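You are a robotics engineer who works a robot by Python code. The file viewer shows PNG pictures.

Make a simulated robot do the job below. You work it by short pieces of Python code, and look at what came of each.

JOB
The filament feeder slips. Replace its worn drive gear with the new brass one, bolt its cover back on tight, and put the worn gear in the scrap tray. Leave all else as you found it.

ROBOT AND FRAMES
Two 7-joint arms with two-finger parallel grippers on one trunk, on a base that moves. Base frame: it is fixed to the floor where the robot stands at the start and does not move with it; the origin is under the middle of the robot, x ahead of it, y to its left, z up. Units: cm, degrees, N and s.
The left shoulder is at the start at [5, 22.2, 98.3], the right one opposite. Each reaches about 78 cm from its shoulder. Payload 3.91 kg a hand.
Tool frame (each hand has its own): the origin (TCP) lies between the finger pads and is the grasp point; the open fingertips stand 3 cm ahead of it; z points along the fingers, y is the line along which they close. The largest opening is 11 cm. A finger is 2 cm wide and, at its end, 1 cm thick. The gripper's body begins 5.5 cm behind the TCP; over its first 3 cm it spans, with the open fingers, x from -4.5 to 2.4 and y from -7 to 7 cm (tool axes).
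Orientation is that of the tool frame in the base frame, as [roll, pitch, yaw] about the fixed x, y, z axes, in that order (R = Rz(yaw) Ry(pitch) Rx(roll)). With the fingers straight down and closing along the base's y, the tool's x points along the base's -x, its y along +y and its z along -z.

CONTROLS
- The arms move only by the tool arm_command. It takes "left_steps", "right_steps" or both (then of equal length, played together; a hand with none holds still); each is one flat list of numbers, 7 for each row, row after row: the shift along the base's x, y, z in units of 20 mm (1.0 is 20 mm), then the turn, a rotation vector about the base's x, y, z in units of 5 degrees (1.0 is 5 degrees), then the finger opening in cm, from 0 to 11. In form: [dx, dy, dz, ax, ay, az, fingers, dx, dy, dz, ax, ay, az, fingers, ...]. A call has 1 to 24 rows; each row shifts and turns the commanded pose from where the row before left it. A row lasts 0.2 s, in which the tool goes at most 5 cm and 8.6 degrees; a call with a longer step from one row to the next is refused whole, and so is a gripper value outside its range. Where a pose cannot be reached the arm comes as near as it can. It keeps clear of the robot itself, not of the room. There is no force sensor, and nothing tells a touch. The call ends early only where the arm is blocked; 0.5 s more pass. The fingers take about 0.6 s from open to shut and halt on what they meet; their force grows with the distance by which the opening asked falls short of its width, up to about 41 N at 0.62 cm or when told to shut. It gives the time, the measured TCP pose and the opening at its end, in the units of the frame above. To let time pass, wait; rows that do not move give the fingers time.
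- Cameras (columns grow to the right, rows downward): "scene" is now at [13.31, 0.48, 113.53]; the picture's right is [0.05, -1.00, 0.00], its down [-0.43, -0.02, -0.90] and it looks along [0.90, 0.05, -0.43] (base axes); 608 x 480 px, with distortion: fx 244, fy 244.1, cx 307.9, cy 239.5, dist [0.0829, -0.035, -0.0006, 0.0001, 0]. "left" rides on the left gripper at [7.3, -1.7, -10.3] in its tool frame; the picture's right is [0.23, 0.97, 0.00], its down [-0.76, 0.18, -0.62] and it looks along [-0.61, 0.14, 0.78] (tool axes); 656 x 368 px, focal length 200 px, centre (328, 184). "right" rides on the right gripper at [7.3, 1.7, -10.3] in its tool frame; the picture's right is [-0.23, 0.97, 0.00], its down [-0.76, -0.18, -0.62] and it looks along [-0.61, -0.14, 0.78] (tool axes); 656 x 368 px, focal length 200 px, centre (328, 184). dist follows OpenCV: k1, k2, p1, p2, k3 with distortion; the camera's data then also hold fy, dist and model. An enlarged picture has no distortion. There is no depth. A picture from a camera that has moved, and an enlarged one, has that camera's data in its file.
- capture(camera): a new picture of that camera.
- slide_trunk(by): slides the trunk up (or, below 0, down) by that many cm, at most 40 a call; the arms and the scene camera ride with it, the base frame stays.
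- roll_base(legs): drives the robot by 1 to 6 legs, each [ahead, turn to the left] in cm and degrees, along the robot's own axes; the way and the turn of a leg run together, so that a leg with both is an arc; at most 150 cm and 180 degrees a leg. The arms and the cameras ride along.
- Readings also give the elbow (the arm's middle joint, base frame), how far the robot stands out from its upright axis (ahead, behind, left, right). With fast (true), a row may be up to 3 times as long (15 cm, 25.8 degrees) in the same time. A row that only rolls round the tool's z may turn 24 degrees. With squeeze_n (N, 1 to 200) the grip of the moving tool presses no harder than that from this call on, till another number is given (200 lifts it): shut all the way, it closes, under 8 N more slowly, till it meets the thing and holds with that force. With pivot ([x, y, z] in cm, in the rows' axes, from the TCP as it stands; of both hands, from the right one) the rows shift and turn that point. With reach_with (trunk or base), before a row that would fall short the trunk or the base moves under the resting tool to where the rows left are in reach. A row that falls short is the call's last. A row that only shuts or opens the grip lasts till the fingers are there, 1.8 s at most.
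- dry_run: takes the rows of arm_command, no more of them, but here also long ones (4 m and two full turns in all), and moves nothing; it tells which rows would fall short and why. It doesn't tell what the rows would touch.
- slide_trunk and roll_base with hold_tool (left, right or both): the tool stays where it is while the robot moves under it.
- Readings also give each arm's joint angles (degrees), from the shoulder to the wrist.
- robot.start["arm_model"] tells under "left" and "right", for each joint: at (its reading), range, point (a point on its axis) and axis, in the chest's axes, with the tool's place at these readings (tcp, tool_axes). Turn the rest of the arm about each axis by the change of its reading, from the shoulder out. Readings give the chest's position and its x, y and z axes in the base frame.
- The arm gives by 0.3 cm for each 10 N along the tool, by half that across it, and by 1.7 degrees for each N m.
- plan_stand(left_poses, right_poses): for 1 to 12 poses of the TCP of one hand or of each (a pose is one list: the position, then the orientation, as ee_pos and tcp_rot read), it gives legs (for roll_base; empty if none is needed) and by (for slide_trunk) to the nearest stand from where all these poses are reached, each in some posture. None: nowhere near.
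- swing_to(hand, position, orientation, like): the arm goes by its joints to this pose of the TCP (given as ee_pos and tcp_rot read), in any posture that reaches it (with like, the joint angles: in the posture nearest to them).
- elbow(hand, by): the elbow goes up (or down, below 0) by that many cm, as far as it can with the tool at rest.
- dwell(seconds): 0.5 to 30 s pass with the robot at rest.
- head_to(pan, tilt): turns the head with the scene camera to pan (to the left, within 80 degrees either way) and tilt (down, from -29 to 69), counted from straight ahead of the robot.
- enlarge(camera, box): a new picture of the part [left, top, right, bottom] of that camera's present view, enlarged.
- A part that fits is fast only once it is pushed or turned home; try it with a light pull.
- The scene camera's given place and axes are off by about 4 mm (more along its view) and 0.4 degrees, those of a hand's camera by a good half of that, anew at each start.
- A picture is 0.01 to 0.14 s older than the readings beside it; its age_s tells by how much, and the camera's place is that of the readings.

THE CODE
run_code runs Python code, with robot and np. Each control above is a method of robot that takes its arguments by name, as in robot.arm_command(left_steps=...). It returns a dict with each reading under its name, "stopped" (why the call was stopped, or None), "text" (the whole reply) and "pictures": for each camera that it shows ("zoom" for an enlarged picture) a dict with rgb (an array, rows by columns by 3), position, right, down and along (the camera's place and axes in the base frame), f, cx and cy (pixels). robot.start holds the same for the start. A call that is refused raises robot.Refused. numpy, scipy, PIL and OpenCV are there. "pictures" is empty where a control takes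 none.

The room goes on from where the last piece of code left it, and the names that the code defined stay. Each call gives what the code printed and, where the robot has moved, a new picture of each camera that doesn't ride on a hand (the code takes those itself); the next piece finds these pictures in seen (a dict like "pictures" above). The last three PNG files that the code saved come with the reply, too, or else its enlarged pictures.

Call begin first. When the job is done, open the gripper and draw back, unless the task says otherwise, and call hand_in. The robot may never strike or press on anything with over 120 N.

Request:
begin()

```text
The code runs in /workdir/runs/start0.
clock: 0.0
left_ee_pos: [36.86, 16.54, 103.88]
left_tcp_rot: [-180.0, 0.0, -179.9]
left_opening: 10.98
left_joint angles: [117.5, 40.2, -76.6, 100.3, -61.3, 115.2, -110.7]
left_elbow: [26.27, 40.2, 109.91]
right_ee_pos: [38.32, -12.75, 101.01]
right_tcp_rot: [180.0, 0.1, -180.0]
right_opening: 10.99
right_joint angles: [108.3, 33.0, -70.7, 99.4, -68.1, 115.2, -106.0]
right_elbow: [29.51, -36.99, 107.04]
trunk travel left (down, up): [-22.5, 25.7]
robot x, y, heading: [0.13, -0.04, 0.1]
stands out: [42.8, 29.3, 46.6, 43.6]
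chest position: [-0.05, -0.03, 98.32]
chest axes: [[1.0, 0.0, 0.0], [0.0, 1.0, 0.0], [0.0, 0.0, 1.0]]
head pan, tilt: [2.9, 25.2]
at 0 s; pictures: scene
```

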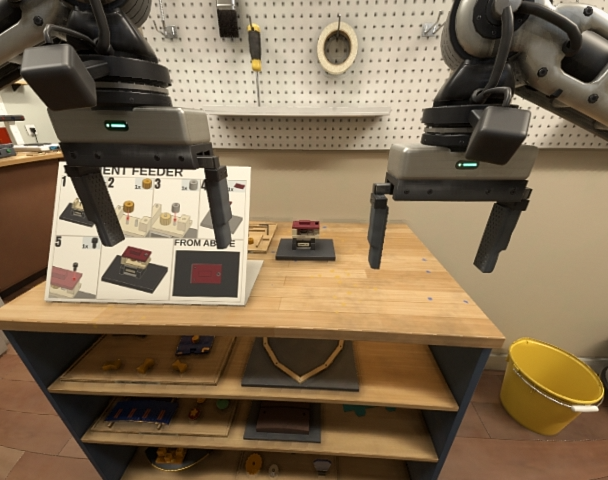

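```python
print(robot.start.keys())
print(robot.start['text'])
print(robot.start['arm_model'])
from PIL import Image
def save(p,name):
    Image.fromarray(p['rgb']).save(name)
r=robot.enlarge(camera='scene',box=[40,150,260,320]); save(r['pictures']['zoom'],'a.png')
print(r['text'])
r=robot.capture(camera='left'); save(r['pictures']['left'],'b.png')
r=robot.capture(camera='right'); save(r['pictures']['right'],'c.png')
print(r['text'])
```

```text
dict_keys(['stopped', 'text', 'clock', 'left_ee_pos', 'left_tcp_rot', 'left_opening', 'left_joint angles', 'left_elbow', 'right_ee_pos', 'right_tcp_rot', 'right_opening', 'right_joint angles', 'right_elbow', 'trunk travel left (down, up)', 'robot x, y, heading', 'stands out', 'chest position', 'chest axes', 'head pan, tilt', 'pictures', 'arm_model'])
clock: 0.0
left_ee_pos: [36.86, 16.54, 103.88]
left_tcp_rot: [-180.0, 0.0, -179.9]
left_opening: 10.98
left_joint angles: [117.5, 40.2, -76.6, 100.3, -61.3, 115.2, -110.7]
left_elbow: [26.27, 40.2, 109.91]
right_ee_pos: [38.32, -12.75, 101.01]
right_tcp_rot: [180.0, 0.1, -180.0]
right_opening: 10.99
right_joint angles: [108.3, 33.0, -70.7, 99.4, -68.1, 115.2, -106.0]
right_elbow: [29.51, -36.99, 107.04]
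trunk travel left (down, up): [-22.5, 25.7]
robot x, y, heading: [0.13, -0.04, 0.1]
stands out: [42.8, 29.3, 46.6, 43.6]
chest position: [-0.05, -0.03, 98.32]
chest axes: [[1.0, 0.0, 0.0], [0.0, 1.0, 0.0], [0.0, 0.0, 1.0]]
head pan, tilt: [2.9, 25.2]
{'left': {'at': [117.51, 40.23, -76.56, 100.3, -61.25, 115.16, -110.72], 'range': [[-66.0, 170.0], [-23.0, 147.0], [-147.0, 147.0], [2.0, 144.0], [-164.0, 164.0], [-115.0, 115.0], [-172.0, 172.0]], 'point': [[5.0, 15.78, 0.0], [5.0, 22.22, 0.0], [11.05, 27.99, 3.15], [26.05, 39.96, 11.49], [30.51, 33.17, 16.28], [36.8, 16.6, 24.61], [36.8, 16.6, 19.11]], 'axis': [[0.0, -1.0, 0.0], [-0.462, 0.0, 0.8869], [-0.6771, -0.6458, -0.3527], [0.5824, -0.1775, -0.7933], [-0.3214, 0.8461, -0.4253], [0.9347, 0.3554, 0.0005], [-0.0005, 0.0, 1.0]], 'slides': [False, False, False, False, False, False, False], 'tcp': [36.81, 16.6, 5.61], 'tool_axes': [[-1.0, -0.0016, -0.0005], [-0.0016, 1.0, 0.0], [0.0005, 0.0, -1.0]]}, 'right': {'at': [108.33, 33.02, -70.75, 99.43, -68.09, 115.16, -105.98], 'range': [[-66.0, 170.0], [-23.0, 147.0], [-147.0, 147.0], [2.0, 144.0], [-164.0, 164.0], [-115.0, 115.0], [-172.0, 172.0]], 'point': [[5.0, -15.78, 0.0], [5.0, -22.22, 0.0], [12.11, -27.09, 2.35], [29.46, -36.86, 8.8], [33.45, -29.65, 13.39], [38.33, -12.61, 21.72], [38.33, -12.61, 16.22]], 'axis': [[0.0, -1.0, 0.0], [0.3145, 0.0, -0.9492], [0.7959, -0.5449, 0.2637], [-0.4675, -0.2765, 0.8397], [0.2491, 0.8702, 0.4252], [-0.9614, 0.2752, -0.0002], [0.0002, -0.0001, -1.0]], 'slides': [False, False, False, False, False, False, False], 'tcp': [38.33, -12.61, 2.72], 'tool_axes': [[-1.0, -0.0001, -0.0002], [-0.0001, 1.0, -0.0001], [0.0002, -0.0001, -1.0]]}}
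2.86 times; it has an f, cx and cy of its own
taken
at 0 s; pictures: a.png, b.png, c.png
```

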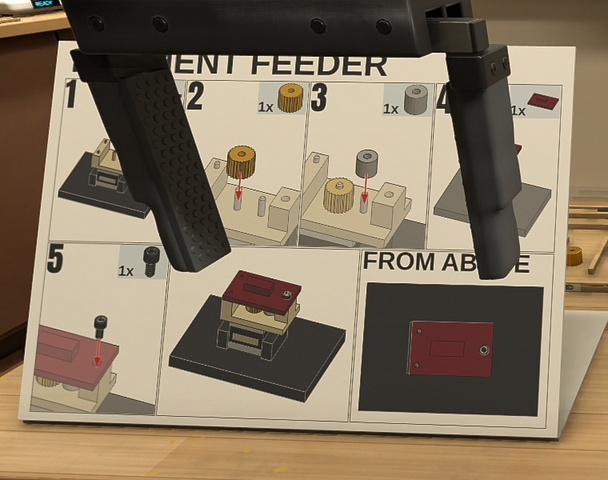

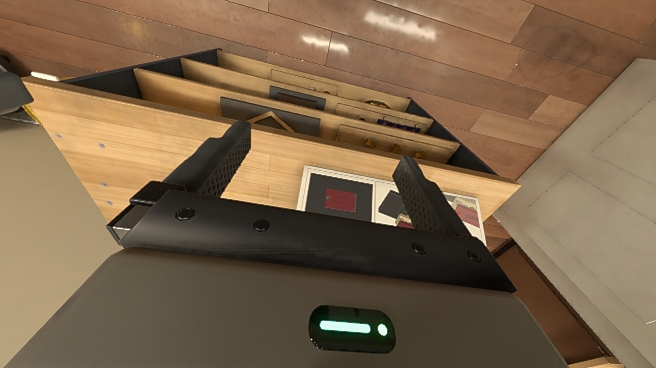

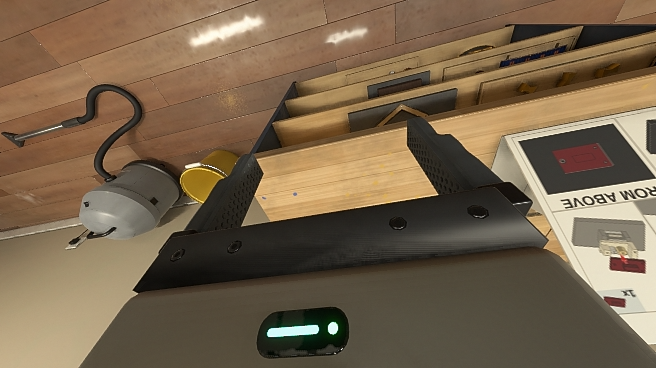

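```python
r=robot.arm_command(left_steps=[0,2,1,0,0,0,11]*5+[0,2,0,0,0,0,11]*1,right_steps=[0,-1.5,1,0,0,0,11]*5+[0,0,0,0,0,0,11])
print(r['text'])
r=robot.enlarge(camera='scene',box=[40,150,260,320]); save(r['pictures']['zoom'],'a.png')
r=robot.enlarge(camera='scene',box=[240,195,350,280]); save(r['pictures']['zoom'],'b.png')
print({k:v for k,v in r['pictures']['zoom'].items() if k!='rgb'})
```

```text
clock: 1.9
left_ee_pos: [36.88, 40.84, 113.82]
left_tcp_rot: [-179.7, -0.1, -179.9]
left_opening: 10.98
left_joint angles: [167.0, 45.1, -145.9, 69.0, -50.6, 115.7, -172.5]
left_elbow: [11.55, 42.36, 119.02]
right_ee_pos: [38.2, -27.74, 111.09]
right_tcp_rot: [180.0, 0.1, -180.0]
right_opening: 10.99
right_joint angles: [148.0, 46.0, -111.8, 83.9, -52.8, 115.4, -141.3]
right_elbow: [17.37, -42.15, 116.45]
left joints allow a turn about the tool's z of: [0.0, -340.0]
right joints allow a turn about the tool's z of: [320.0, -30.0]
trunk travel left (down, up): [-22.5, 25.7]
robot x, y, heading: [0.13, -0.04, 0.1]
stands out: [43.0, 29.3, 49.6, 49.4]
chest position: [-0.05, -0.03, 98.3]
chest axes: [[1.0, 0.0, 0.0], [0.0, 1.0, 0.0], [0.0, 0.0, 1.0]]
head pan, tilt: [2.9, 25.2]
{'position': array([ 13.31,   0.47, 113.5 ]), 'right': array([ 0.0514, -0.9987,  0.    ]), 'down': array([-0.4253, -0.0219, -0.9048]), 'along': array([ 0.9036,  0.0465, -0.4259]), 'f': 1355.4, 'cx': 374.7, 'cy': 250.9, 'age_s': 0.046}
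at 2 s; pictures: scene, a.png, b.png
```

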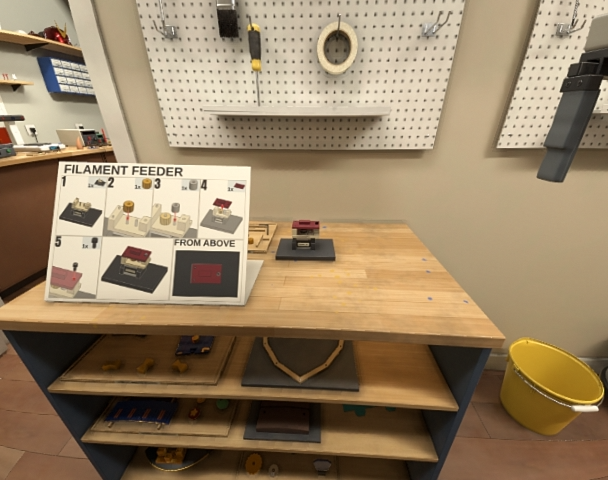

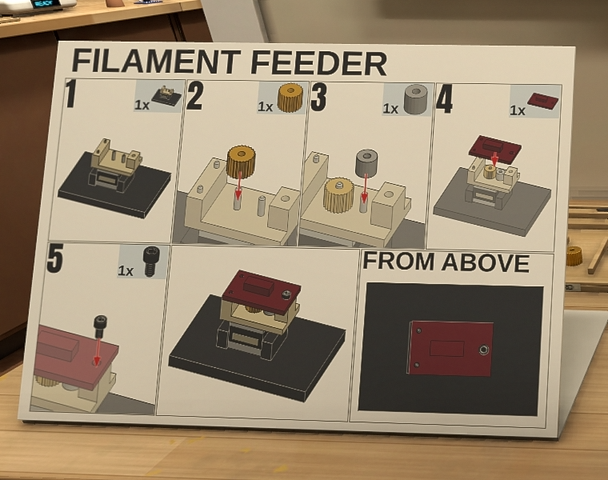

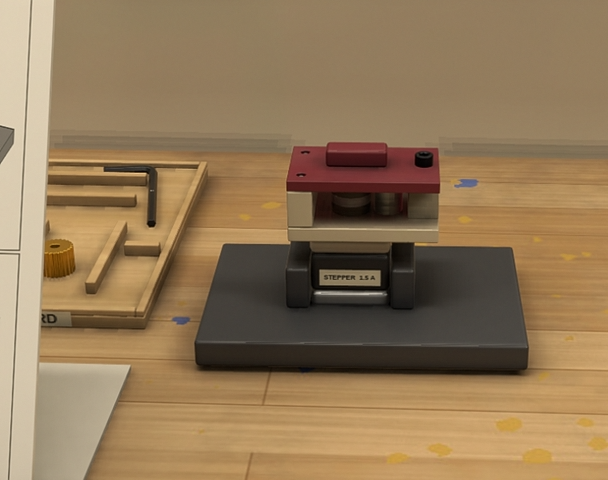

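```python
r=robot.enlarge(camera='scene',box=[55,170,155,245]); save(r['pictures']['zoom'],'a.png')
r=robot.enlarge(camera='scene',box=[150,170,255,245]); save(r['pictures']['zoom'],'b.png')
r=robot.enlarge(camera='scene',box=[45,230,175,305]); save(r['pictures']['zoom'],'c.png')
```

```text
at 2 s; pictures: a.png, b.png, c.png
```

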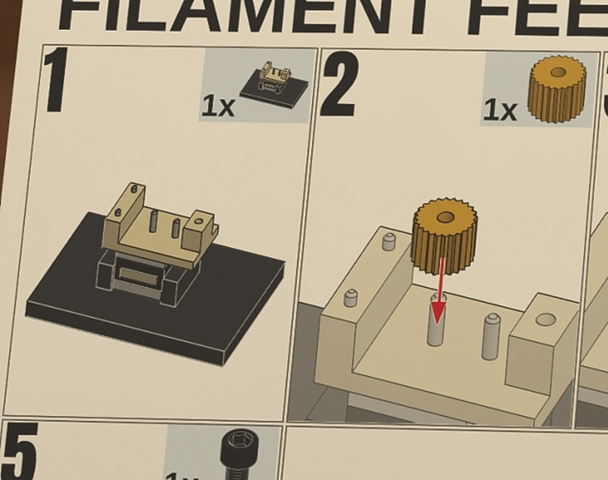

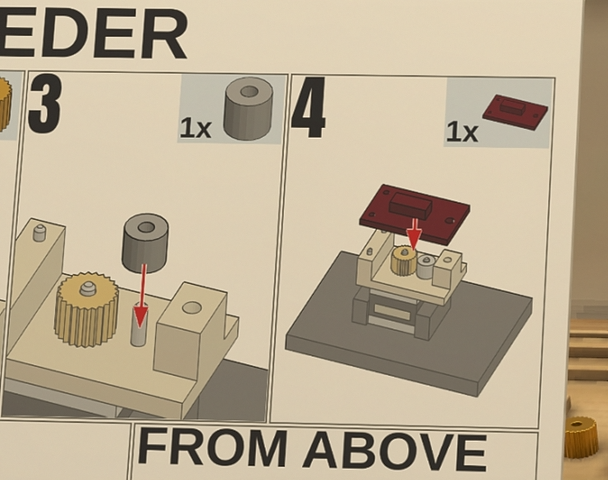

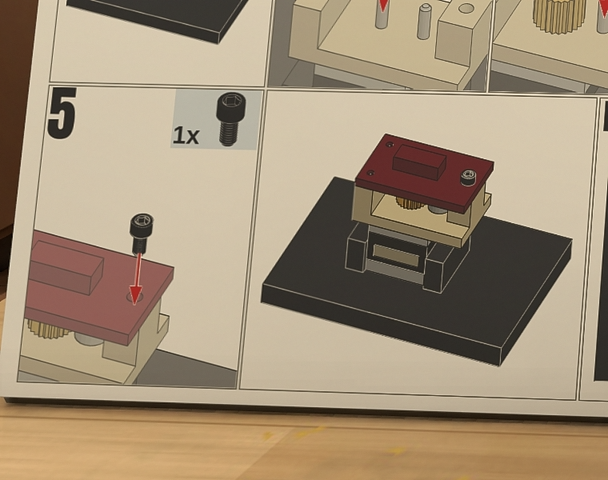

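```python
import cv2, time
from scipy.spatial.transform import Rotation as Rot
def cam(p): return {k:v for k,v in p.items()}
def ray(p,u,v):
    if 'dist' in p and p['dist'] is not None:
        K=np.array([[p['f'],0,p['cx']],[0,p.get('fy',p['f']),p['cy']],[0,0,1]],float)
        x,y=cv2.undistortPoints(np.array([[[u,v]]],float),K,np.array(p['dist'],float))[0,0]
    else:
        x=(u-p['cx'])/p['f']; y=(v-p['cy'])/p['f']
    d=np.array(p['along'])+x*np.array(p['right'])+y*np.array(p['down'])
    return np.array(p['position'],float), d/np.linalg.norm(d)
def onz(p,u,v,z):
    o,d=ray(p,u,v); return o+d*(z-o[2])/d[2]
def tri(*obs):
    A=np.zeros((3,3));b=np.zeros(3); rs=[]
    for p,u,v in obs:
        o,d=ray(p,u,v); M=np.eye(3)-np.outer(d,d); A+=M;b+=M@o; rs.append((o,M))
    X=np.linalg.solve(A,b)
    return X,[round(float(np.linalg.norm(M@(X-o))),3) for o,M in rs]
def proj(p,X):
    d=np.array(X,float)-np.array(p['position'])
    z=d@np.array(p['along']); x=d@np.array(p['right'])/z; y=d@np.array(p['down'])/z
    if 'dist' in p and p['dist'] is not None:
        k1,k2,p1,p2,k3=p['dist']; r2=x*x+y*y; s=1+k1*r2+k2*r2*r2+k3*r2**3
        x,y=x*s+2*p1*x*y+p2*(r2+2*x*x), y*s+p1*(r2+2*y*y)+2*p2*x*y
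    return np.array([p['cx']+p['f']*x,p['cy']+p.get('fy',p['f'])*y])
def zoom(c,box,name=None):
    r=robot.enlarge(camera=c,box=[int(b) for b in box]); p=r['pictures']['zoom']
    if name: save(p,name)
    return p
def cap(c,name=None):
    r=robot.capture(camera=c); p=r['pictures'][c]
    if name: save(p,name)
    return p
S0=cap('scene'); print({k:v for k,v in S0.items() if k!='rgb'})
Z0=zoom('scene',[240,195,350,280])
r=robot.slide_trunk(by=24); print(r['text'])
r=robot.head_to(pan=5,tilt=40)
S1=cap('scene')
Z1=zoom('scene',[220,170,380,290],'a.png')
```

```text
{'position': array([ 13.31,   0.47, 113.5 ]), 'right': array([ 0.0514, -0.9987,  0.    ]), 'down': array([-0.4253, -0.0219, -0.9048]), 'along': array([ 0.9036,  0.0465, -0.4259]), 'f': 244.0, 'cx': 307.9, 'cy': 239.5, 'fy': 244.1, 'dist': array([ 0.0829, -0.035 , -0.0006,  0.0001,  0.    ]), 'model': 'radial', 'age_s': 0.046}
clock: 5.3
left_ee_pos: [36.83, 40.72, 137.73]
left_tcp_rot: [-180.0, 0.0, -179.9]
left_opening: 10.98
left_joint angles: [167.4, 44.7, -146.8, 69.2, -50.1, 115.2, -172.6]
left_elbow: [11.46, 42.45, 143.28]
right_ee_pos: [38.18, -27.55, 135.0]
right_tcp_rot: [180.0, 0.1, -180.0]
right_opening: 10.99
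right_joint angles: [148.4, 45.8, -112.6, 84.0, -52.5, 115.1, -141.4]
right_elbow: [17.32, -42.25, 140.45]
trunk travel left (down, up): [-46.5, 1.7]
robot x, y, heading: [0.13, -0.04, 0.1]
stands out: [43.0, 29.3, 49.5, 49.3]
chest position: [0.04, -0.02, 122.29]
chest axes: [[1.0, 0.0, -0.0001], [0.0, 1.0, 0.0], [0.0001, 0.0, 1.0]]
head pan, tilt: [2.9, 25.2]
at 6 s; pictures: scene, a.png
```

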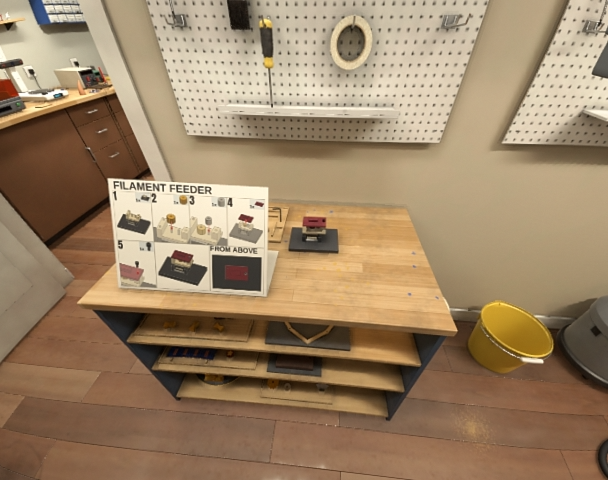

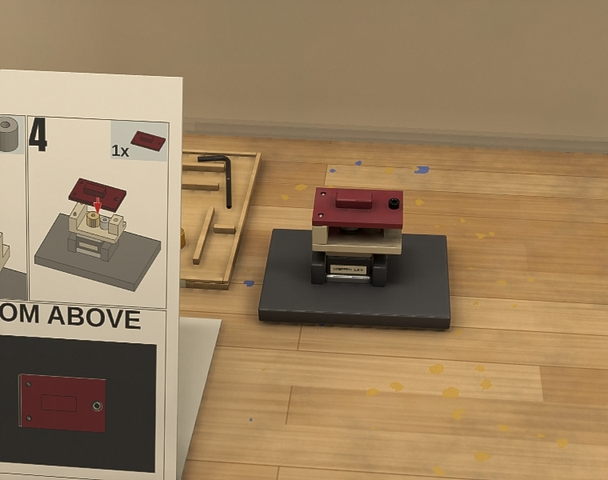

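```python
print('bolt',tri((Z0,424,155),(Z1,394,201)))
print('base FL top',tri((Z0,195,343),(Z1,259,309)))
print('base FR top',tri((Z0,528,348),(Z1,450,318)))
print('base BR top',tri((Z0,512,247),(Z1,446,235)))
print('key corner',tri((Z0,153,170),(Z1,228,158)))
print('tray FR bottom',tri((Z0,144,327),(Z1,228,289)))
print('card TR',tri((S0,251,167),(S1,268,187)))
print('card TL',tri((S0,59,162),(S1,108,179)))
print('card BR',tri((S0,244,305),(S1,266,295)))
print('card BL',tri((S0,45,301),(S1,118,286)))
print('bench FR',tri((S0,505,338),(S1,457,330)))
print('bench FL',tri((S0,0,320),(S1,78,301)))
print('bench BR',tri((S0,405,221),(S1,406,206)))
print('shelf R',tri((S0,389,113),(S1,398,114)))
print('shelf L',tri((S0,201,111),(S1,219,109)))
```

```text
bolt (array([78.90864291,  1.32851494, 88.12537633]), [0.036, 0.036])
base FL top (array([72.9583734 , 12.66909895, 80.00235773]), [0.005, 0.005])
base FR top (array([73.18060037, -4.11110297, 80.07583778]), [0.052, 0.052])
base BR top (array([84.85487128, -3.78313773, 80.22198015]), [0.04, 0.04])
key corner (array([97.6523886 , 19.8232163 , 79.42660866]), [0.007, 0.007])
tray FR bottom (array([76.83705815, 16.19144501, 78.72718958]), [0.02, 0.02])
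card TR (array([ 68.85530886,  16.02323284, 104.74225778]), [0.074, 0.074])
card TL (array([ 67.93114677,  57.42964563, 105.0246979 ]), [0.026, 0.026])
card BR (array([55.08358283, 16.57442862, 77.69140946]), [0.005, 0.005])
card BL (array([54.98303886, 59.81399829, 77.69078585]), [0.067, 0.067])
bench FR (array([ 48.91938526, -33.08408114,  78.0365469 ]), [0.078, 0.078])
bench FL (array([52.99548741, 71.99516038, 72.86918508]), [0.722, 0.722])
bench BR (array([103.91892276, -32.22878739,  79.5244594 ]), [0.044, 0.044])
shelf R (array([ 96.04383181, -18.89670655, 115.75482111]), [0.019, 0.019])
shelf L (array([ 94.98460051,  35.95511109, 116.20225011]), [0.337, 0.337])
at 6 s; pictures: none, as the robot has not moved
```

```python
print(robot.plan_stand(right_poses=[[79,2,88,180,0,180]]))
print(robot.plan_stand(left_poses=[[95,20,80,180,0,180]]))
r=robot.head_to(pan=0,tilt=69)
S2=cap('scene'); print(S2['position'])
```

```text
{'stopped': None, 'text': 'legs: [[15.0, 0.0], [0.0, 60.0]]\nby: 0.0', 'legs': [[15.0, 0.0], [0.0, 60.0]], 'by': 0.0, 'pictures': {}}
{'stopped': None, 'text': 'legs: None\nby: None', 'legs': None, 'by': None, 'pictures': {}}
[  9.64   0.   131.51]
at 8 s; pictures: scene
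```

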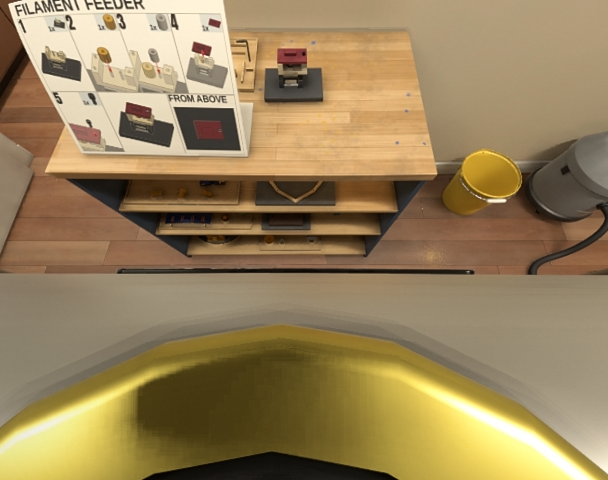

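```python
robot.head_to(pan=5,tilt=40)
ST={}
def upd(r):
    for k,v in r.items():
        if k not in('pictures','text'): ST[k]=v
    return r
upd(robot.dwell(seconds=0.5))
def Rm(rpy): return Rot.from_euler('xyz',rpy,degrees=True).as_matrix()
def rpy(R): return Rot.from_matrix(R).as_euler('xyz',degrees=True)
def pose(h): return np.array(ST[h+'_ee_pos'],float),Rm(ST[h+'_tcp_rot'])
GR={'left':11,'right':11}
def rows_to(h,p,R=None,g=None,step=2.5,ang=7,start=None,n=None):
    p0,R0=start if start is not None else pose(h)
    if R is None: R=R0
    if g is None: g=GR[h]
    dp=np.array(p,float)-p0; rv=Rot.from_matrix(R@R0.T).as_rotvec(degrees=True)
    if n is None: n=int(max(1,np.ceil(np.linalg.norm(dp)/step),np.ceil(np.linalg.norm(rv)/ang)))
    return [list(dp/n/2)+list(rv/n/5)+[g] for _ in range(n)]
def flat(rows): return [float(x) for r in rows for x in r]
def brief(h):
    print(h,ST[h+'_ee_pos'],ST[h+'_tcp_rot'],'open',ST[h+'_opening'],'q',ST[h+'_joint angles'],'elbow',ST[h+'_elbow'],'stopped',ST['stopped'])
def send(h,rows,**kw):
    for i in range(0,len(rows),24):
        r=upd(robot.arm_command(**{h+'_steps':flat(rows[i:i+24])},**kw))
        if r['stopped']: print('STOPPED',r['stopped']); break
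    GR[h]=rows[-1][6]
    return r
def move(h,p,R=None,g=None,step=2.5,ang=7,quiet=False,**kw):
    r=send(h,rows_to(h,p,R,g,step,ang),**kw)
    if not quiet: brief(h)
    return r
def dry(h,p,R=None):
    r=robot.dry_run(**{h+'_steps':flat(rows_to(h,p,R,n=12))}); print(r['text']); return r
def Rz(a): return Rot.from_euler('z',a,degrees=True).as_matrix()
def Ry(a): return Rot.from_euler('y',a,degrees=True).as_matrix()
def Rx(a): return Rot.from_euler('x',a,degrees=True).as_matrix()
DOWN=Rm([180,0,180])
brief('left');brief('right')
dry('left',[68,30,122],Ry(-45)@DOWN)
dry('left',[68,30,122],Rz(180)@Ry(45)@DOWN)
print(robot.plan_stand(left_poses=[[88,20,80,180,0,180]])['text'])
print(robot.plan_stand(right_poses=[[88,20,80,180,0,180]])['text'])
print(robot.plan_stand(right_poses=[[92,20,80,180,0,180]])['text'])
print(robot.plan_stand(right_poses=[[95,20,80,180,0,180]])['text'])
```

```text
left [36.91, 40.69, 137.79] [-180.0, 0.0, -179.9] open 10.98 q [167.3, 44.6, -146.7, 69.0, -50.1, 115.3, -172.7] elbow [11.51, 42.32, 143.05] stopped None
right [38.22, -27.51, 135.07] [180.0, 0.1, -180.0] open 10.99 q [148.4, 45.8, -112.5, 83.9, -52.5, 115.1, -141.5] elbow [17.34, -42.17, 140.68] stopped None
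every row is in reach
every row is in reach
legs: [[0.0, 26.6], [16.77, 0.0], [0.0, -86.6]]
by: -20.0
legs: [[0.0, 56.3], [27.04, 0.0], [0.0, 3.7]]
by: -20.0
legs: [[0.0, 56.3], [27.04, 0.0], [0.0, 3.7]]
by: -20.0
legs: None
by: None
at 10 s; pictures: scene
```

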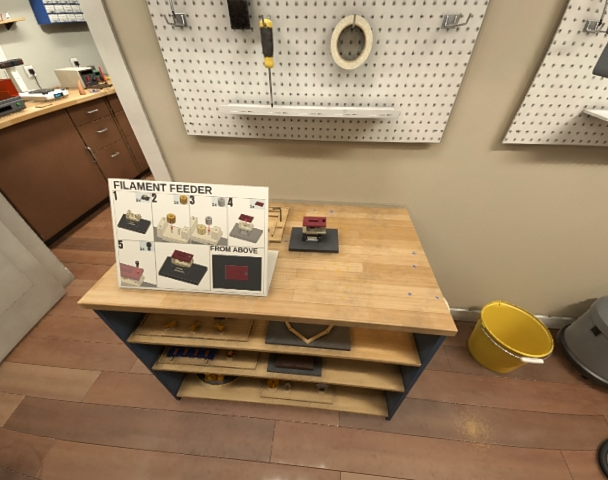

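```python
rows=[[0.3,-0.5,0,0,0,3.0,11]]*12
print(robot.dry_run(left_steps=flat(rows))['text'])
send('left',rows); brief('left')
move('left',[66,30,122],Rz(180)@Ry(45)@DOWN)
L1=cap('left','a.png')
```

```text
every row is in reach
Traceback (most recent call last):
  File "code8", line 3, in <module>
    send('left',rows); brief('left')
    ~~~~^^^^^^^^^^^^^
  File "code7", line 24, in send
    r=upd(robot.arm_command(**{h+'_steps':flat(rows[i:i+24])},**kw))
          ~~~~~~~~~~~~~~~~~^^^^^^^^^^^^^^^^^^^^^^^^^^^^^^^^^^^^^^^^
Refused: row 1 steps farther than a row can; nothing moved
at 10 s; pictures: scene
```

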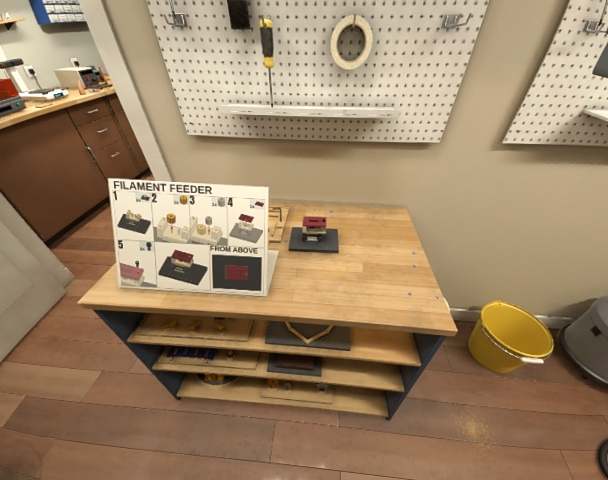

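```python
rows=[[0.15,-0.25,0,0,0,1.5,11]]*24
send('left',rows); brief('left')
move('left',[66,30,122],Rz(180)@Ry(45)@DOWN)
L1=cap('left','a.png')
```

```text
left [44.06, 28.75, 137.63] [179.8, 0.3, 0.4] open 10.98 q [150.3, 31.1, -130.4, 60.7, -46.1, 112.6, 20.4] elbow [19.36, 36.4, 144.21] stopped None
left [66.26, 29.73, 122.24] [-179.2, -45.0, -0.8] open 10.98 q [124.0, 39.2, -123.4, 70.8, -84.9, 49.1, 31.8] elbow [25.77, 39.53, 135.05] stopped None
at 17 s; pictures: scene, a.png
```

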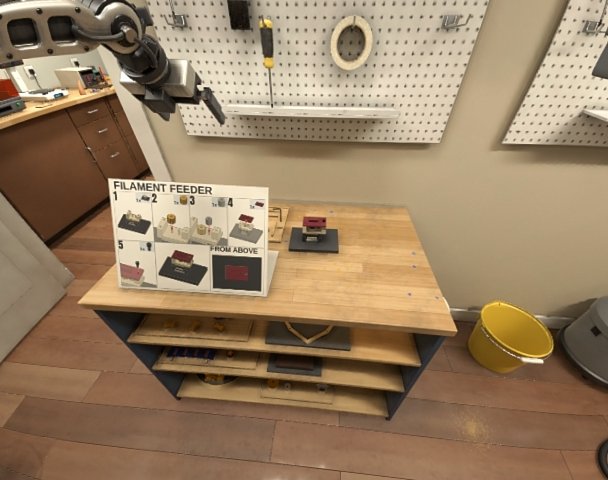

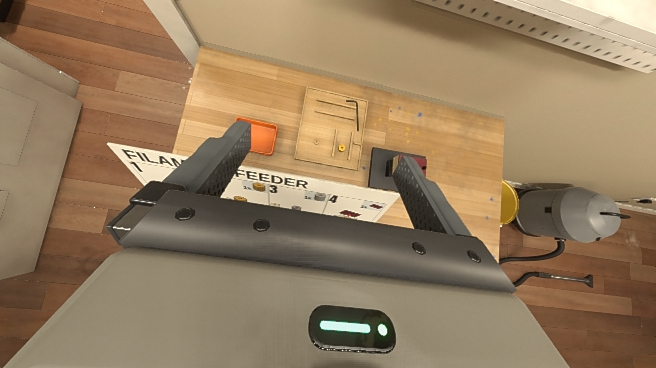

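```python
L1z=zoom('left',[270,80,400,175],'a.png')
L1y=zoom('left',[215,100,315,170],'b.png')
print({k:v for k,v in L1z.items() if k!='rgb'})
```

```text
{'position': array([ 63.99,  31.4 , 134.42]), 'right': array([ 0.1553, -0.9762,  0.1516]), 'down': array([-0.9799, -0.1716, -0.1012]), 'along': array([ 0.1248, -0.1329, -0.9832]), 'f': 776.6, 'cx': 300.9, 'cy': 402.9, 'age_s': 0.045}
at 17 s; pictures: a.png, b.png
```

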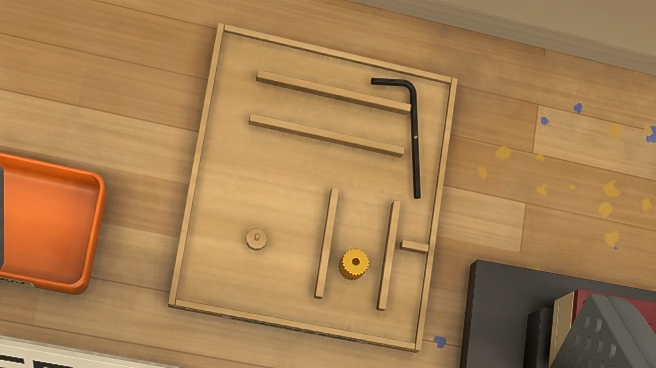

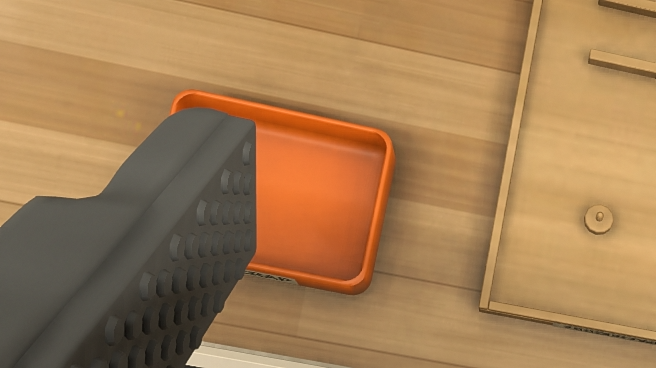

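```python
for n,(u,v) in dict(keycorner=(412,83),keyshort=(372,81),keylong=(417,197),gear=(355,261),peg=(256,238),FL=(170,305),FR=(420,350),BR=(457,78),BL=(220,25),r1a=(258,74),r1b=(410,106),r2a=(250,118),r2b=(403,150),r3a=(334,188),r3b=(318,297),r4a=(396,201),r4b=(382,309)).items():
    print(n,onz(L1z,u,v,79.3).round(2))
for u,v in [(185,92),(392,135),(365,292),(270,200)]: print(onz(L1y,u,v,80).round(1))
print(tri((Z0,153,170),(Z1,228,158),(L1z,412,83)))
print(tri((Z0,152,224),(Z1,228,207),(L1z,417,197)))
print(tri((Z0,105,169),(Z1,199,158),(L1z,372,81)))
print(tri((Z0,58,245),(L1z,355,261)))
L1x=zoom('left',[315,90,375,130],'a.png')
L1w=zoom('left',[305,125,375,165],'b.png')
dry('left',[74,27,112],Rz(180)@Ry(40)@DOWN)
```

```text
keycorner [96.99 19.3  79.3 ]
keyshort [96.39 22.42 79.3 ]
keylong [88.06 17.62 79.3 ]
gear [82.17 21.61 79.3 ]
peg [82.39 29.13 79.3 ]
FL [76.28 34.35 79.3 ]
FR [76.45 15.73 79.3 ]
BR [98.26 15.82 79.3 ]
BL [97.97 34.44 79.3 ]
r1a [94.85 31.03 79.3 ]
r1b [95.11 19.19 79.3 ]
r2a [91.33 31.06 79.3 ]
r2b [91.5  19.23 79.3 ]
r3a [87.38 24.02 79.3 ]
r3b [78.93 23.93 79.3 ]
r4a [87.4  19.19 79.3 ]
r4b [78.97 19.04 79.3 ]
[84.3 50.8 80. ]
[84.3 40.4 80. ]
[75.9 40.2 80. ]
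[79.6 45.7 80. ]
(array([96.55808345, 19.53726159, 80.006459  ]), [0.128, 0.129, 0.077])
(array([87.72948402, 17.89615149, 80.01161295]), [0.114, 0.157, 0.092])
(array([95.85877359, 22.59246507, 80.26875736]), [0.104, 0.128, 0.036])
(array([81.55208944, 21.90389521, 81.24540807]), [0.051, 0.051])
every row is in reach
at 17 s; pictures: scene, a.png, b.png
```

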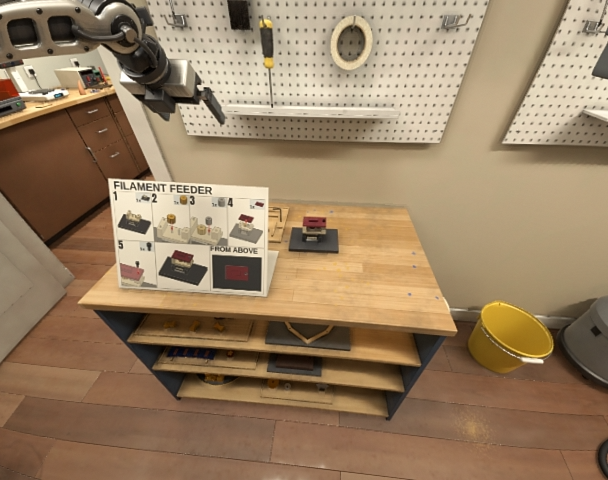

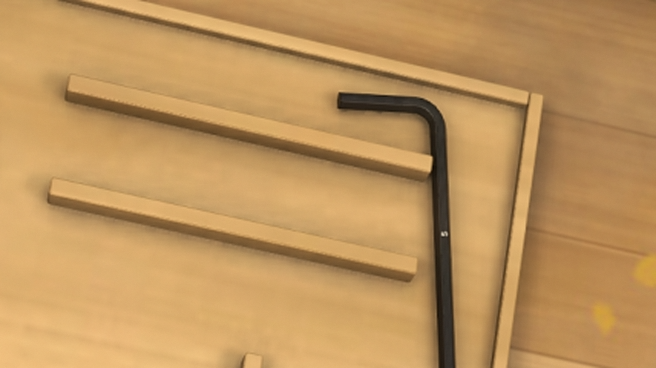

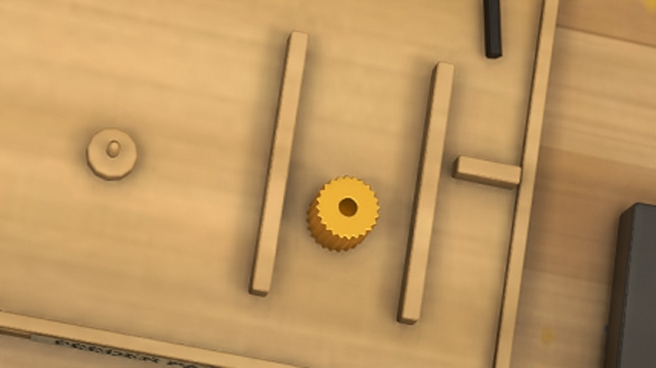

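```python
AM=robot.start['arm_model']
def fk(h,q,full=False):
    m=AM[h]; R=np.eye(3); t=np.zeros(3); pts=[]; axs=[]
    for i in range(7):
        a=np.array(m['axis'][i],float); a/=np.linalg.norm(a); p=np.array(m['point'][i],float)
        pts.append(R@p+t); axs.append(R@a)
        Ri=Rot.from_rotvec(a*np.radians(q[i]-m['at'][i])).as_matrix()
        t=t+R@(p-Ri@p); R=R@Ri
    P=R@np.array(m['tcp'])+t; RR=R@np.array(m['tool_axes']).T
    return (P,RR,np.array(pts),np.array(axs)) if full else (P,RR)
def chest(): return np.array(ST['chest position']),np.array(ST['chest axes']).T
for h in('left','right'):
    P,R,pts,_=fk(h,ST[h+'_joint angles'],True); c,C=chest()
    print(C@P+c,rpy(C@R),ST[h+'_ee_pos'],ST[h+'_tcp_rot'],C@pts[3]+c,ST[h+'_elbow'])
rows=[[0.1,0.2,-0.6,0,0,-1.5,11]]*24
print(robot.dry_run(right_steps=flat(rows))['text'])
send('right',rows); brief('right')
R1=cap('right','a.png'); print(ST['stands out'])
```

```text
[ 66.178191    29.7804172  122.18343981] [-179.22112825  -45.17493588   -0.86143873] [66.26, 29.73, 122.24] [-179.2, -45.0, -0.8] [ 25.62779905  39.71617185 134.93591033] [25.77, 39.53, 135.05]
[ 38.21019515 -27.59469266 135.02778982] [ 1.79995810e+02  8.27024375e-02 -1.79972585e+02] [38.22, -27.52, 135.09] [180.0, 0.1, -180.0] [ 17.22046866 -42.33118589 140.72134747] [17.34, -42.17, 140.68]
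every row is in reach
right [43.0, -17.9, 106.06] [179.8, 0.3, 0.0] open 10.99 q [122.2, 38.5, -126.2, 106.1, -68.9, 70.5, 55.8] elbow [26.13, -39.22, 134.39] stopped None
[69.0, 29.3, 46.9, 46.7]
at 23 s; pictures: scene, a.png
```

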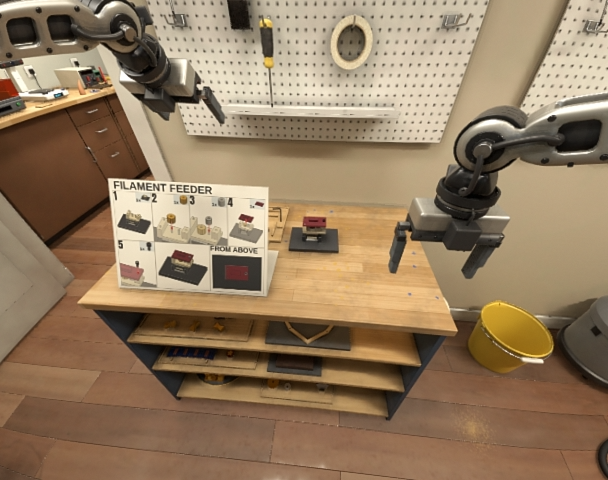

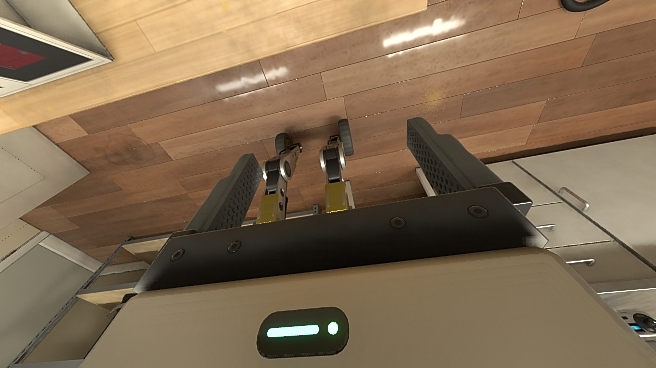

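```python
R1z=zoom('right',[230,100,390,220],'a.png')
print(onz(R1,345,120,10),onz(R1,347,155,10),onz(R1,282,135,10))
move('right',[40,-24,104],Rx(25)@Ry(25)@Rm([180,0,0]))
R2=cap('right','b.png')
```

```text
[  8.12790501 -19.66170435  10.        ] [-13.64182959 -17.03780276  10.        ] [ 7.71598488 16.72843927 10.        ]
right [40.06, -24.07, 104.18] [-152.4, 22.4, 10.9] open 10.99 q [108.4, 53.1, -121.1, 90.6, -44.9, 84.7, 21.1] elbow [23.53, -44.9, 127.6] stopped None
at 24 s; pictures: scene, a.png, b.png
```

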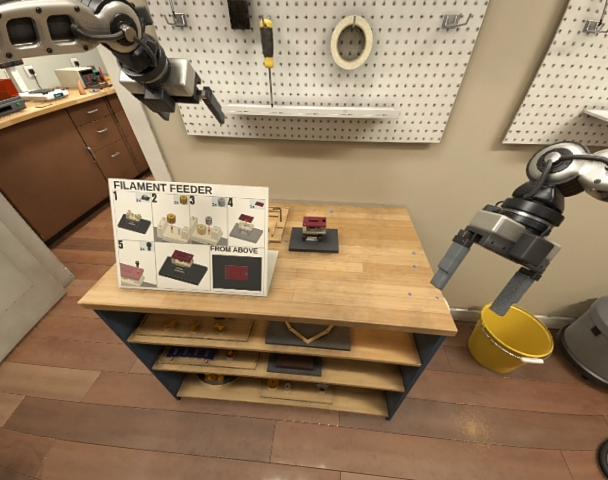

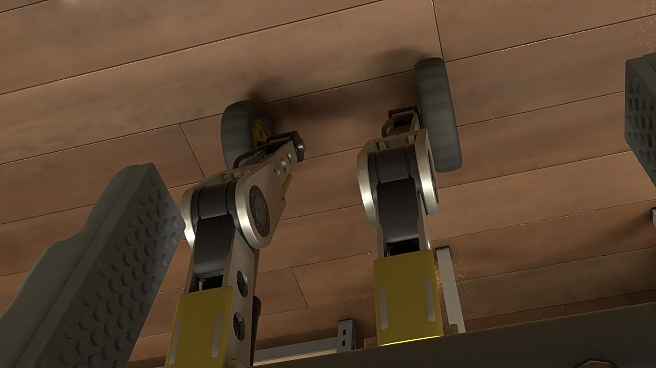

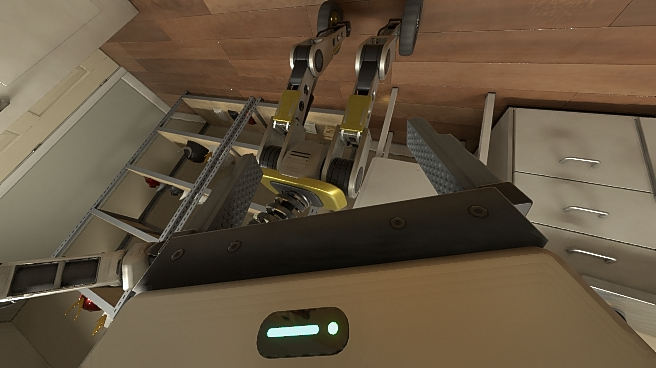

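```python
R2z=zoom('right',[230,0,450,220],'a.png')
move('right',[30,-42,100],Rx(35)@Ry(15)@Rz(-40)@Rm([180,0,0]))
R3=cap('right','b.png')
R3z=zoom('right',[200,0,470,220],'c.png')
```

```text
right [29.84, -41.99, 100.01] [-159.0, 32.0, -28.8] open 10.99 q [111.4, 90.5, -124.5, 93.5, -56.6, 92.6, 34.8] elbow [6.71, -52.02, 121.82] stopped None
at 27 s; pictures: scene, a.png, b.png, c.png
```

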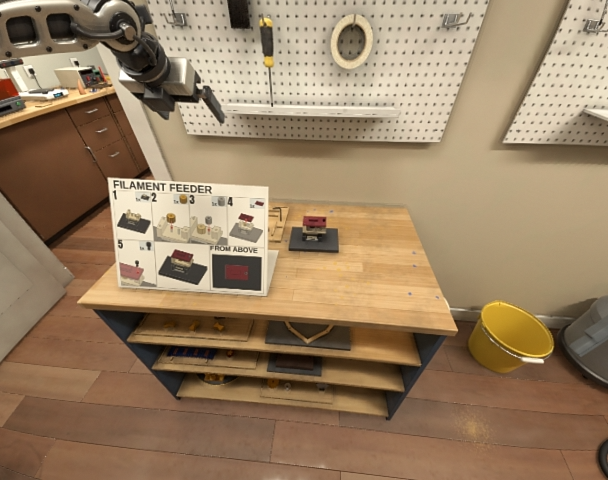

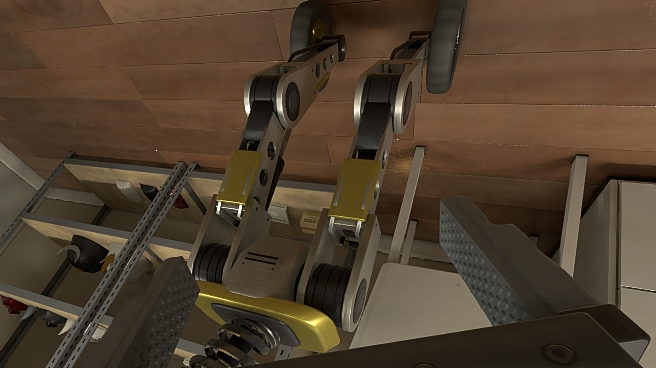

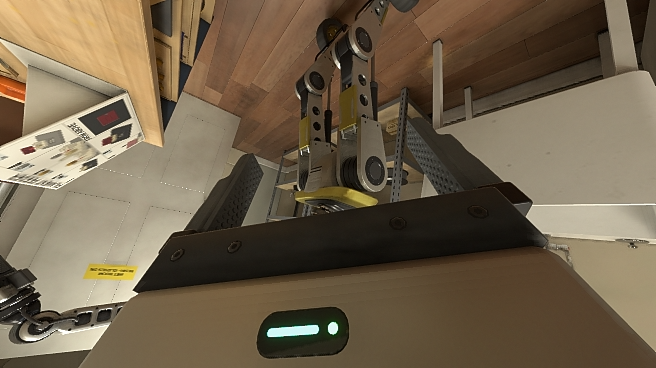

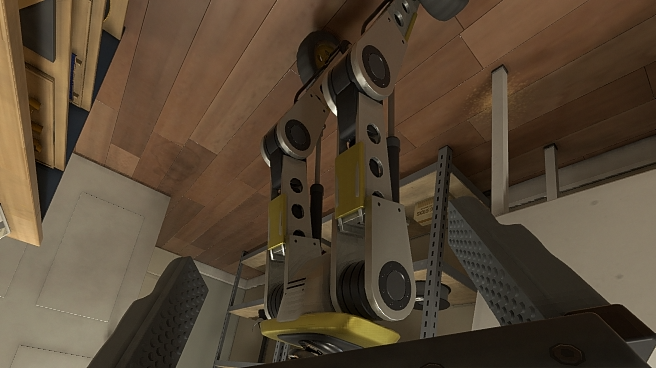

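```python
print('R knee hub',tri((R2z,406,103),(R3z,375,66)))
print('L knee hub',tri((R2z,292,101),(R3z,297,134)))
print('R hip hub',tri((R2z,358,302),(R3z,396,286)))
print('R thigh plate low',tri((R2z,380,162),(R3z,360,145)))
print('R thigh plate up',tri((R2z,368,217),(R3z,364,207)))
print('waist plate R',tri((R2z,337,338),(R3z,398,338)))
print('waist plate L',tri((R2z,192,283),(R3z,262,325)))
```

```text
R knee hub (array([  7.54981173, -16.21232642,  46.23529798]), [0.108, 0.108])
L knee hub (array([ 7.60980915,  7.86346941, 46.22133046]), [0.162, 0.162])
R hip hub (array([ -4.50170907, -16.52944377,  83.69519093]), [0.093, 0.093])
R thigh plate low (array([  7.19268611, -15.12397435,  61.90454772]), [0.174, 0.174])
R thigh plate up (array([  4.76324748, -15.66241679,  72.47885002]), [0.424, 0.424])
waist plate R (array([ -9.54823988, -13.79570636,  90.57432885]), [0.658, 0.658])
waist plate L (array([ 3.72354557, 11.91738763, 90.92727817]), [0.017, 0.017])
at 27 s; pictures: none, as the robot has not moved
```

```python
print('shelf1 R',tri((S0,458,407),(S1,421,364)))
print('shelf2 R',tri((S0,438,458),(S1,404,389)))
print('shelf1 L',tri((S0,48,387),(S1,127,340)))
print('side panel top R',tri((S0,490,349),(S1,446,337)))
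move('left',[42,32,118],Rm([180,0,0]))
for h,s in(('left',1),('right',-1)):
    dry(h,[6,s*55,105],Rm([180,0,s*90]))
```

```text
shelf1 R (array([ 50.33493914, -31.06286507,  55.65130164]), [0.007, 0.007])
shelf2 R (array([ 50.84653013, -31.23655526,  34.10527668]), [0.143, 0.143])
shelf1 L (array([49.68287132, 63.56553546, 56.49002338]), [0.011, 0.011])
side panel top R (array([ 48.09970655, -30.82537764,  75.93713649]), [0.059, 0.059])
left [41.84, 32.28, 118.02] [179.8, 0.0, 0.4] open 10.98 q [136.8, 59.4, -123.1, 99.6, -66.8, 94.9, 34.9] elbow [17.12, 47.05, 133.63] stopped None
every row is in reach
every row is in reach
at 29 s; pictures: scene
```

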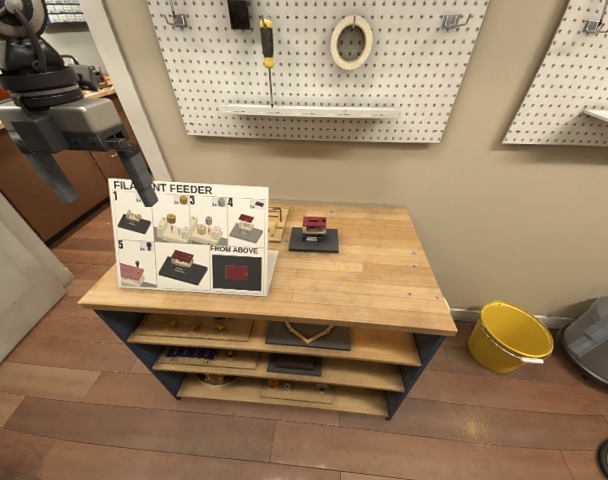

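```python
move('left',[30,42,104],Rm([180,0,30]))
upd(robot.head_to(pan=70,tilt=35)); cap('scene','a.png')
upd(robot.head_to(pan=-70,tilt=35)); cap('scene','b.png')
upd(robot.head_to(pan=0,tilt=40));
```

```text
left [30.0, 41.87, 103.95] [-180.0, 0.0, 30.1] open 10.98 q [126.3, 99.4, -121.5, 122.4, -92.5, 96.6, 54.7] elbow [3.15, 51.97, 119.47] stopped None
at 38 s; pictures: scene, a.png, b.png
```

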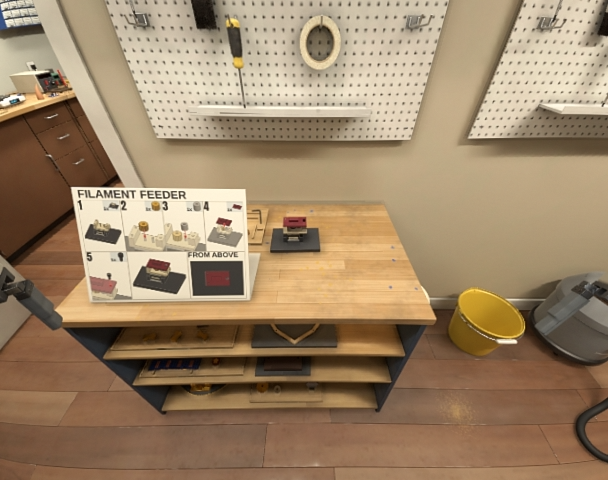

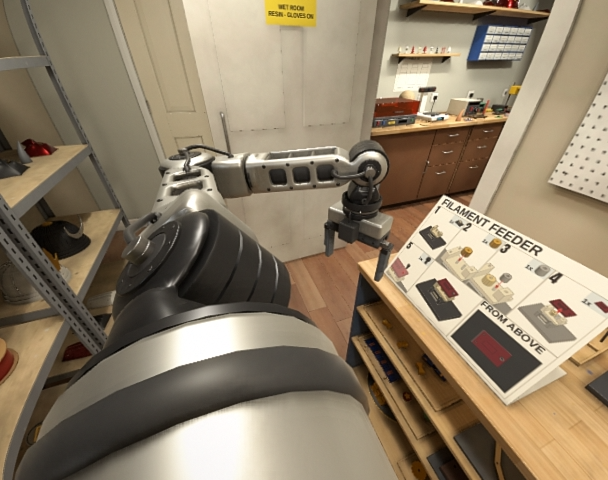

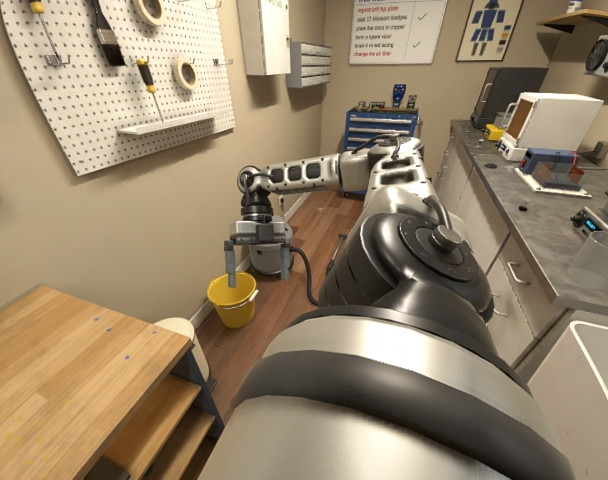

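```python
for h,s in(('left',1),('right',-1)):
    move(h,[3,s*56,100],Rm([180,0,s*90]))
print(ST['stands out'])
```

```text
left [2.67, 55.8, 99.99] [-180.0, 0.0, 90.2] open 10.98 q [53.5, 146.8, -98.0, 117.4, -72.2, 52.2, 52.2] elbow [-14.52, 40.16, 136.28] stopped None
right [2.99, -55.98, 99.91] [-179.9, -0.4, -90.1] open 10.99 q [55.6, 146.5, -98.1, 117.3, -74.2, 53.3, 53.7] elbow [-15.04, -40.2, 135.63] stopped None
[29.3, 29.3, 65.9, 66.0]
at 44 s; pictures: scene
```

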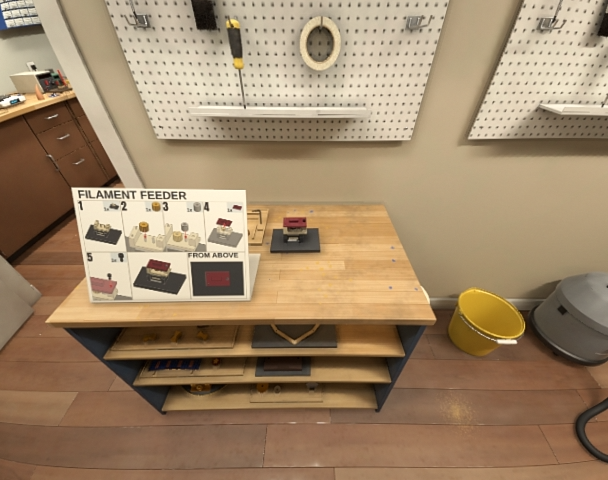

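```python
move('left',[22,46,108],Rm([180,0,30])); move('left',[28,36,116],Rm([180,0,10]))
move('right',[22,-46,108],Rm([180,0,-30])); move('right',[28,-38,116],Rm([180,0,-10]))
r=upd(robot.roll_base(legs=[[0,43],[23.5,0],[0,-18]])); print(r['text'])
upd(robot.head_to(pan=-35,tilt=40));
```

```text
left [22.12, 46.13, 107.95] [-179.6, 0.3, 29.8] open 10.98 q [45.5, 125.4, -54.2, 126.9, -72.1, 74.1, 36.6] elbow [-5.58, 47.35, 134.54] stopped None
left [28.06, 35.83, 116.11] [179.6, -0.2, 10.1] open 10.98 q [22.5, 105.6, -1.2, 126.7, -65.0, 97.9, 45.4] elbow [3.99, 50.95, 130.2] stopped None
right [21.94, -45.95, 108.08] [-180.0, 0.5, -30.2] open 10.99 q [46.9, 125.6, -54.3, 127.1, -71.5, 75.3, 36.8] elbow [-5.79, -47.35, 133.63] stopped None
right [28.22, -37.95, 116.03] [179.7, -0.2, -10.2] open 10.99 q [30.8, 104.0, -9.7, 124.8, -67.7, 100.5, 42.0] elbow [3.41, -51.01, 129.05] stopped None
clock: 57.4
left_ee_pos: [25.86, 60.68, 116.16]
left_tcp_rot: [179.8, -0.3, 36.4]
left_opening: 10.98
left_joint angles: [22.6, 105.5, -1.4, 126.7, -65.1, 97.9, 45.4]
left_elbow: [-2.6, 63.3, 130.23]
right_ee_pos: [58.64, -5.41, 116.02]
right_tcp_rot: [179.7, -0.5, 16.1]
right_opening: 10.99
right_joint angles: [32.1, 104.5, -11.0, 125.2, -67.7, 99.9, 41.9]
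right_elbow: [41.91, -28.25, 128.92]
trunk travel left (down, up): [-46.3, 1.9]
robot x, y, heading: [16.6, 16.14, 26.3]
stands out: [37.7, 29.3, 58.0, 58.1]
chest position: [16.69, 16.11, 122.07]
chest axes: [[0.8961, 0.4439, 0.0001], [-0.4439, 0.8961, 0.0002], [0.0, -0.0002, 1.0]]
head pan, tilt: [0.0, 40.0]
at 59 s; pictures: scene
```

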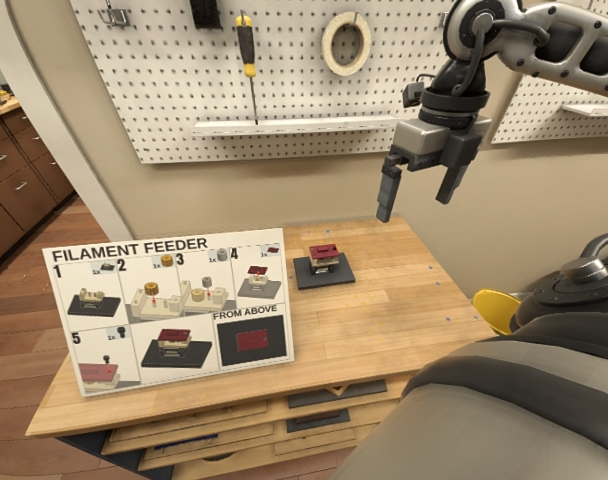

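```python
upd(robot.slide_trunk(by=-7)); brief('right')
dry('right',[78,1.3,97],Rm([180,0,0]))
move('right',[72,-3,103],Rm([180,0,0]))
move('right',[78,1.3,97],Rm([180,0,0]))
upd(robot.dwell(seconds=0.5)); brief('right')
A1=cap('right','a.png')
A1z=zoom('right',[268,80,428,190],'b.png')
```

```text
right [58.62, -5.47, 109.03] [179.7, -0.5, 16.1] open 10.99 q [31.7, 104.5, -10.6, 125.1, -67.6, 99.9, 41.8] elbow [41.99, -28.39, 122.53] stopped None
every row is in reach
right [72.19, -2.99, 102.92] [-179.9, 0.1, 0.1] open 10.99 q [-26.9, 119.7, 18.5, 97.4, -64.6, 76.1, 42.2] elbow [50.15, -20.61, 128.0] stopped None
right [77.98, 1.26, 96.86] [-179.9, 0.1, 0.2] open 10.99 q [-50.7, 131.3, 26.6, 81.2, -57.7, 65.7, 37.3] elbow [55.48, -13.78, 126.81] stopped None
right [77.95, 1.22, 96.87] [-179.8, 0.0, 0.1] open 10.99 q [-50.5, 131.1, 26.5, 81.4, -57.9, 65.6, 37.4] elbow [55.81, -13.55, 126.6] stopped None
at 64 s; pictures: scene, a.png, b.png
```

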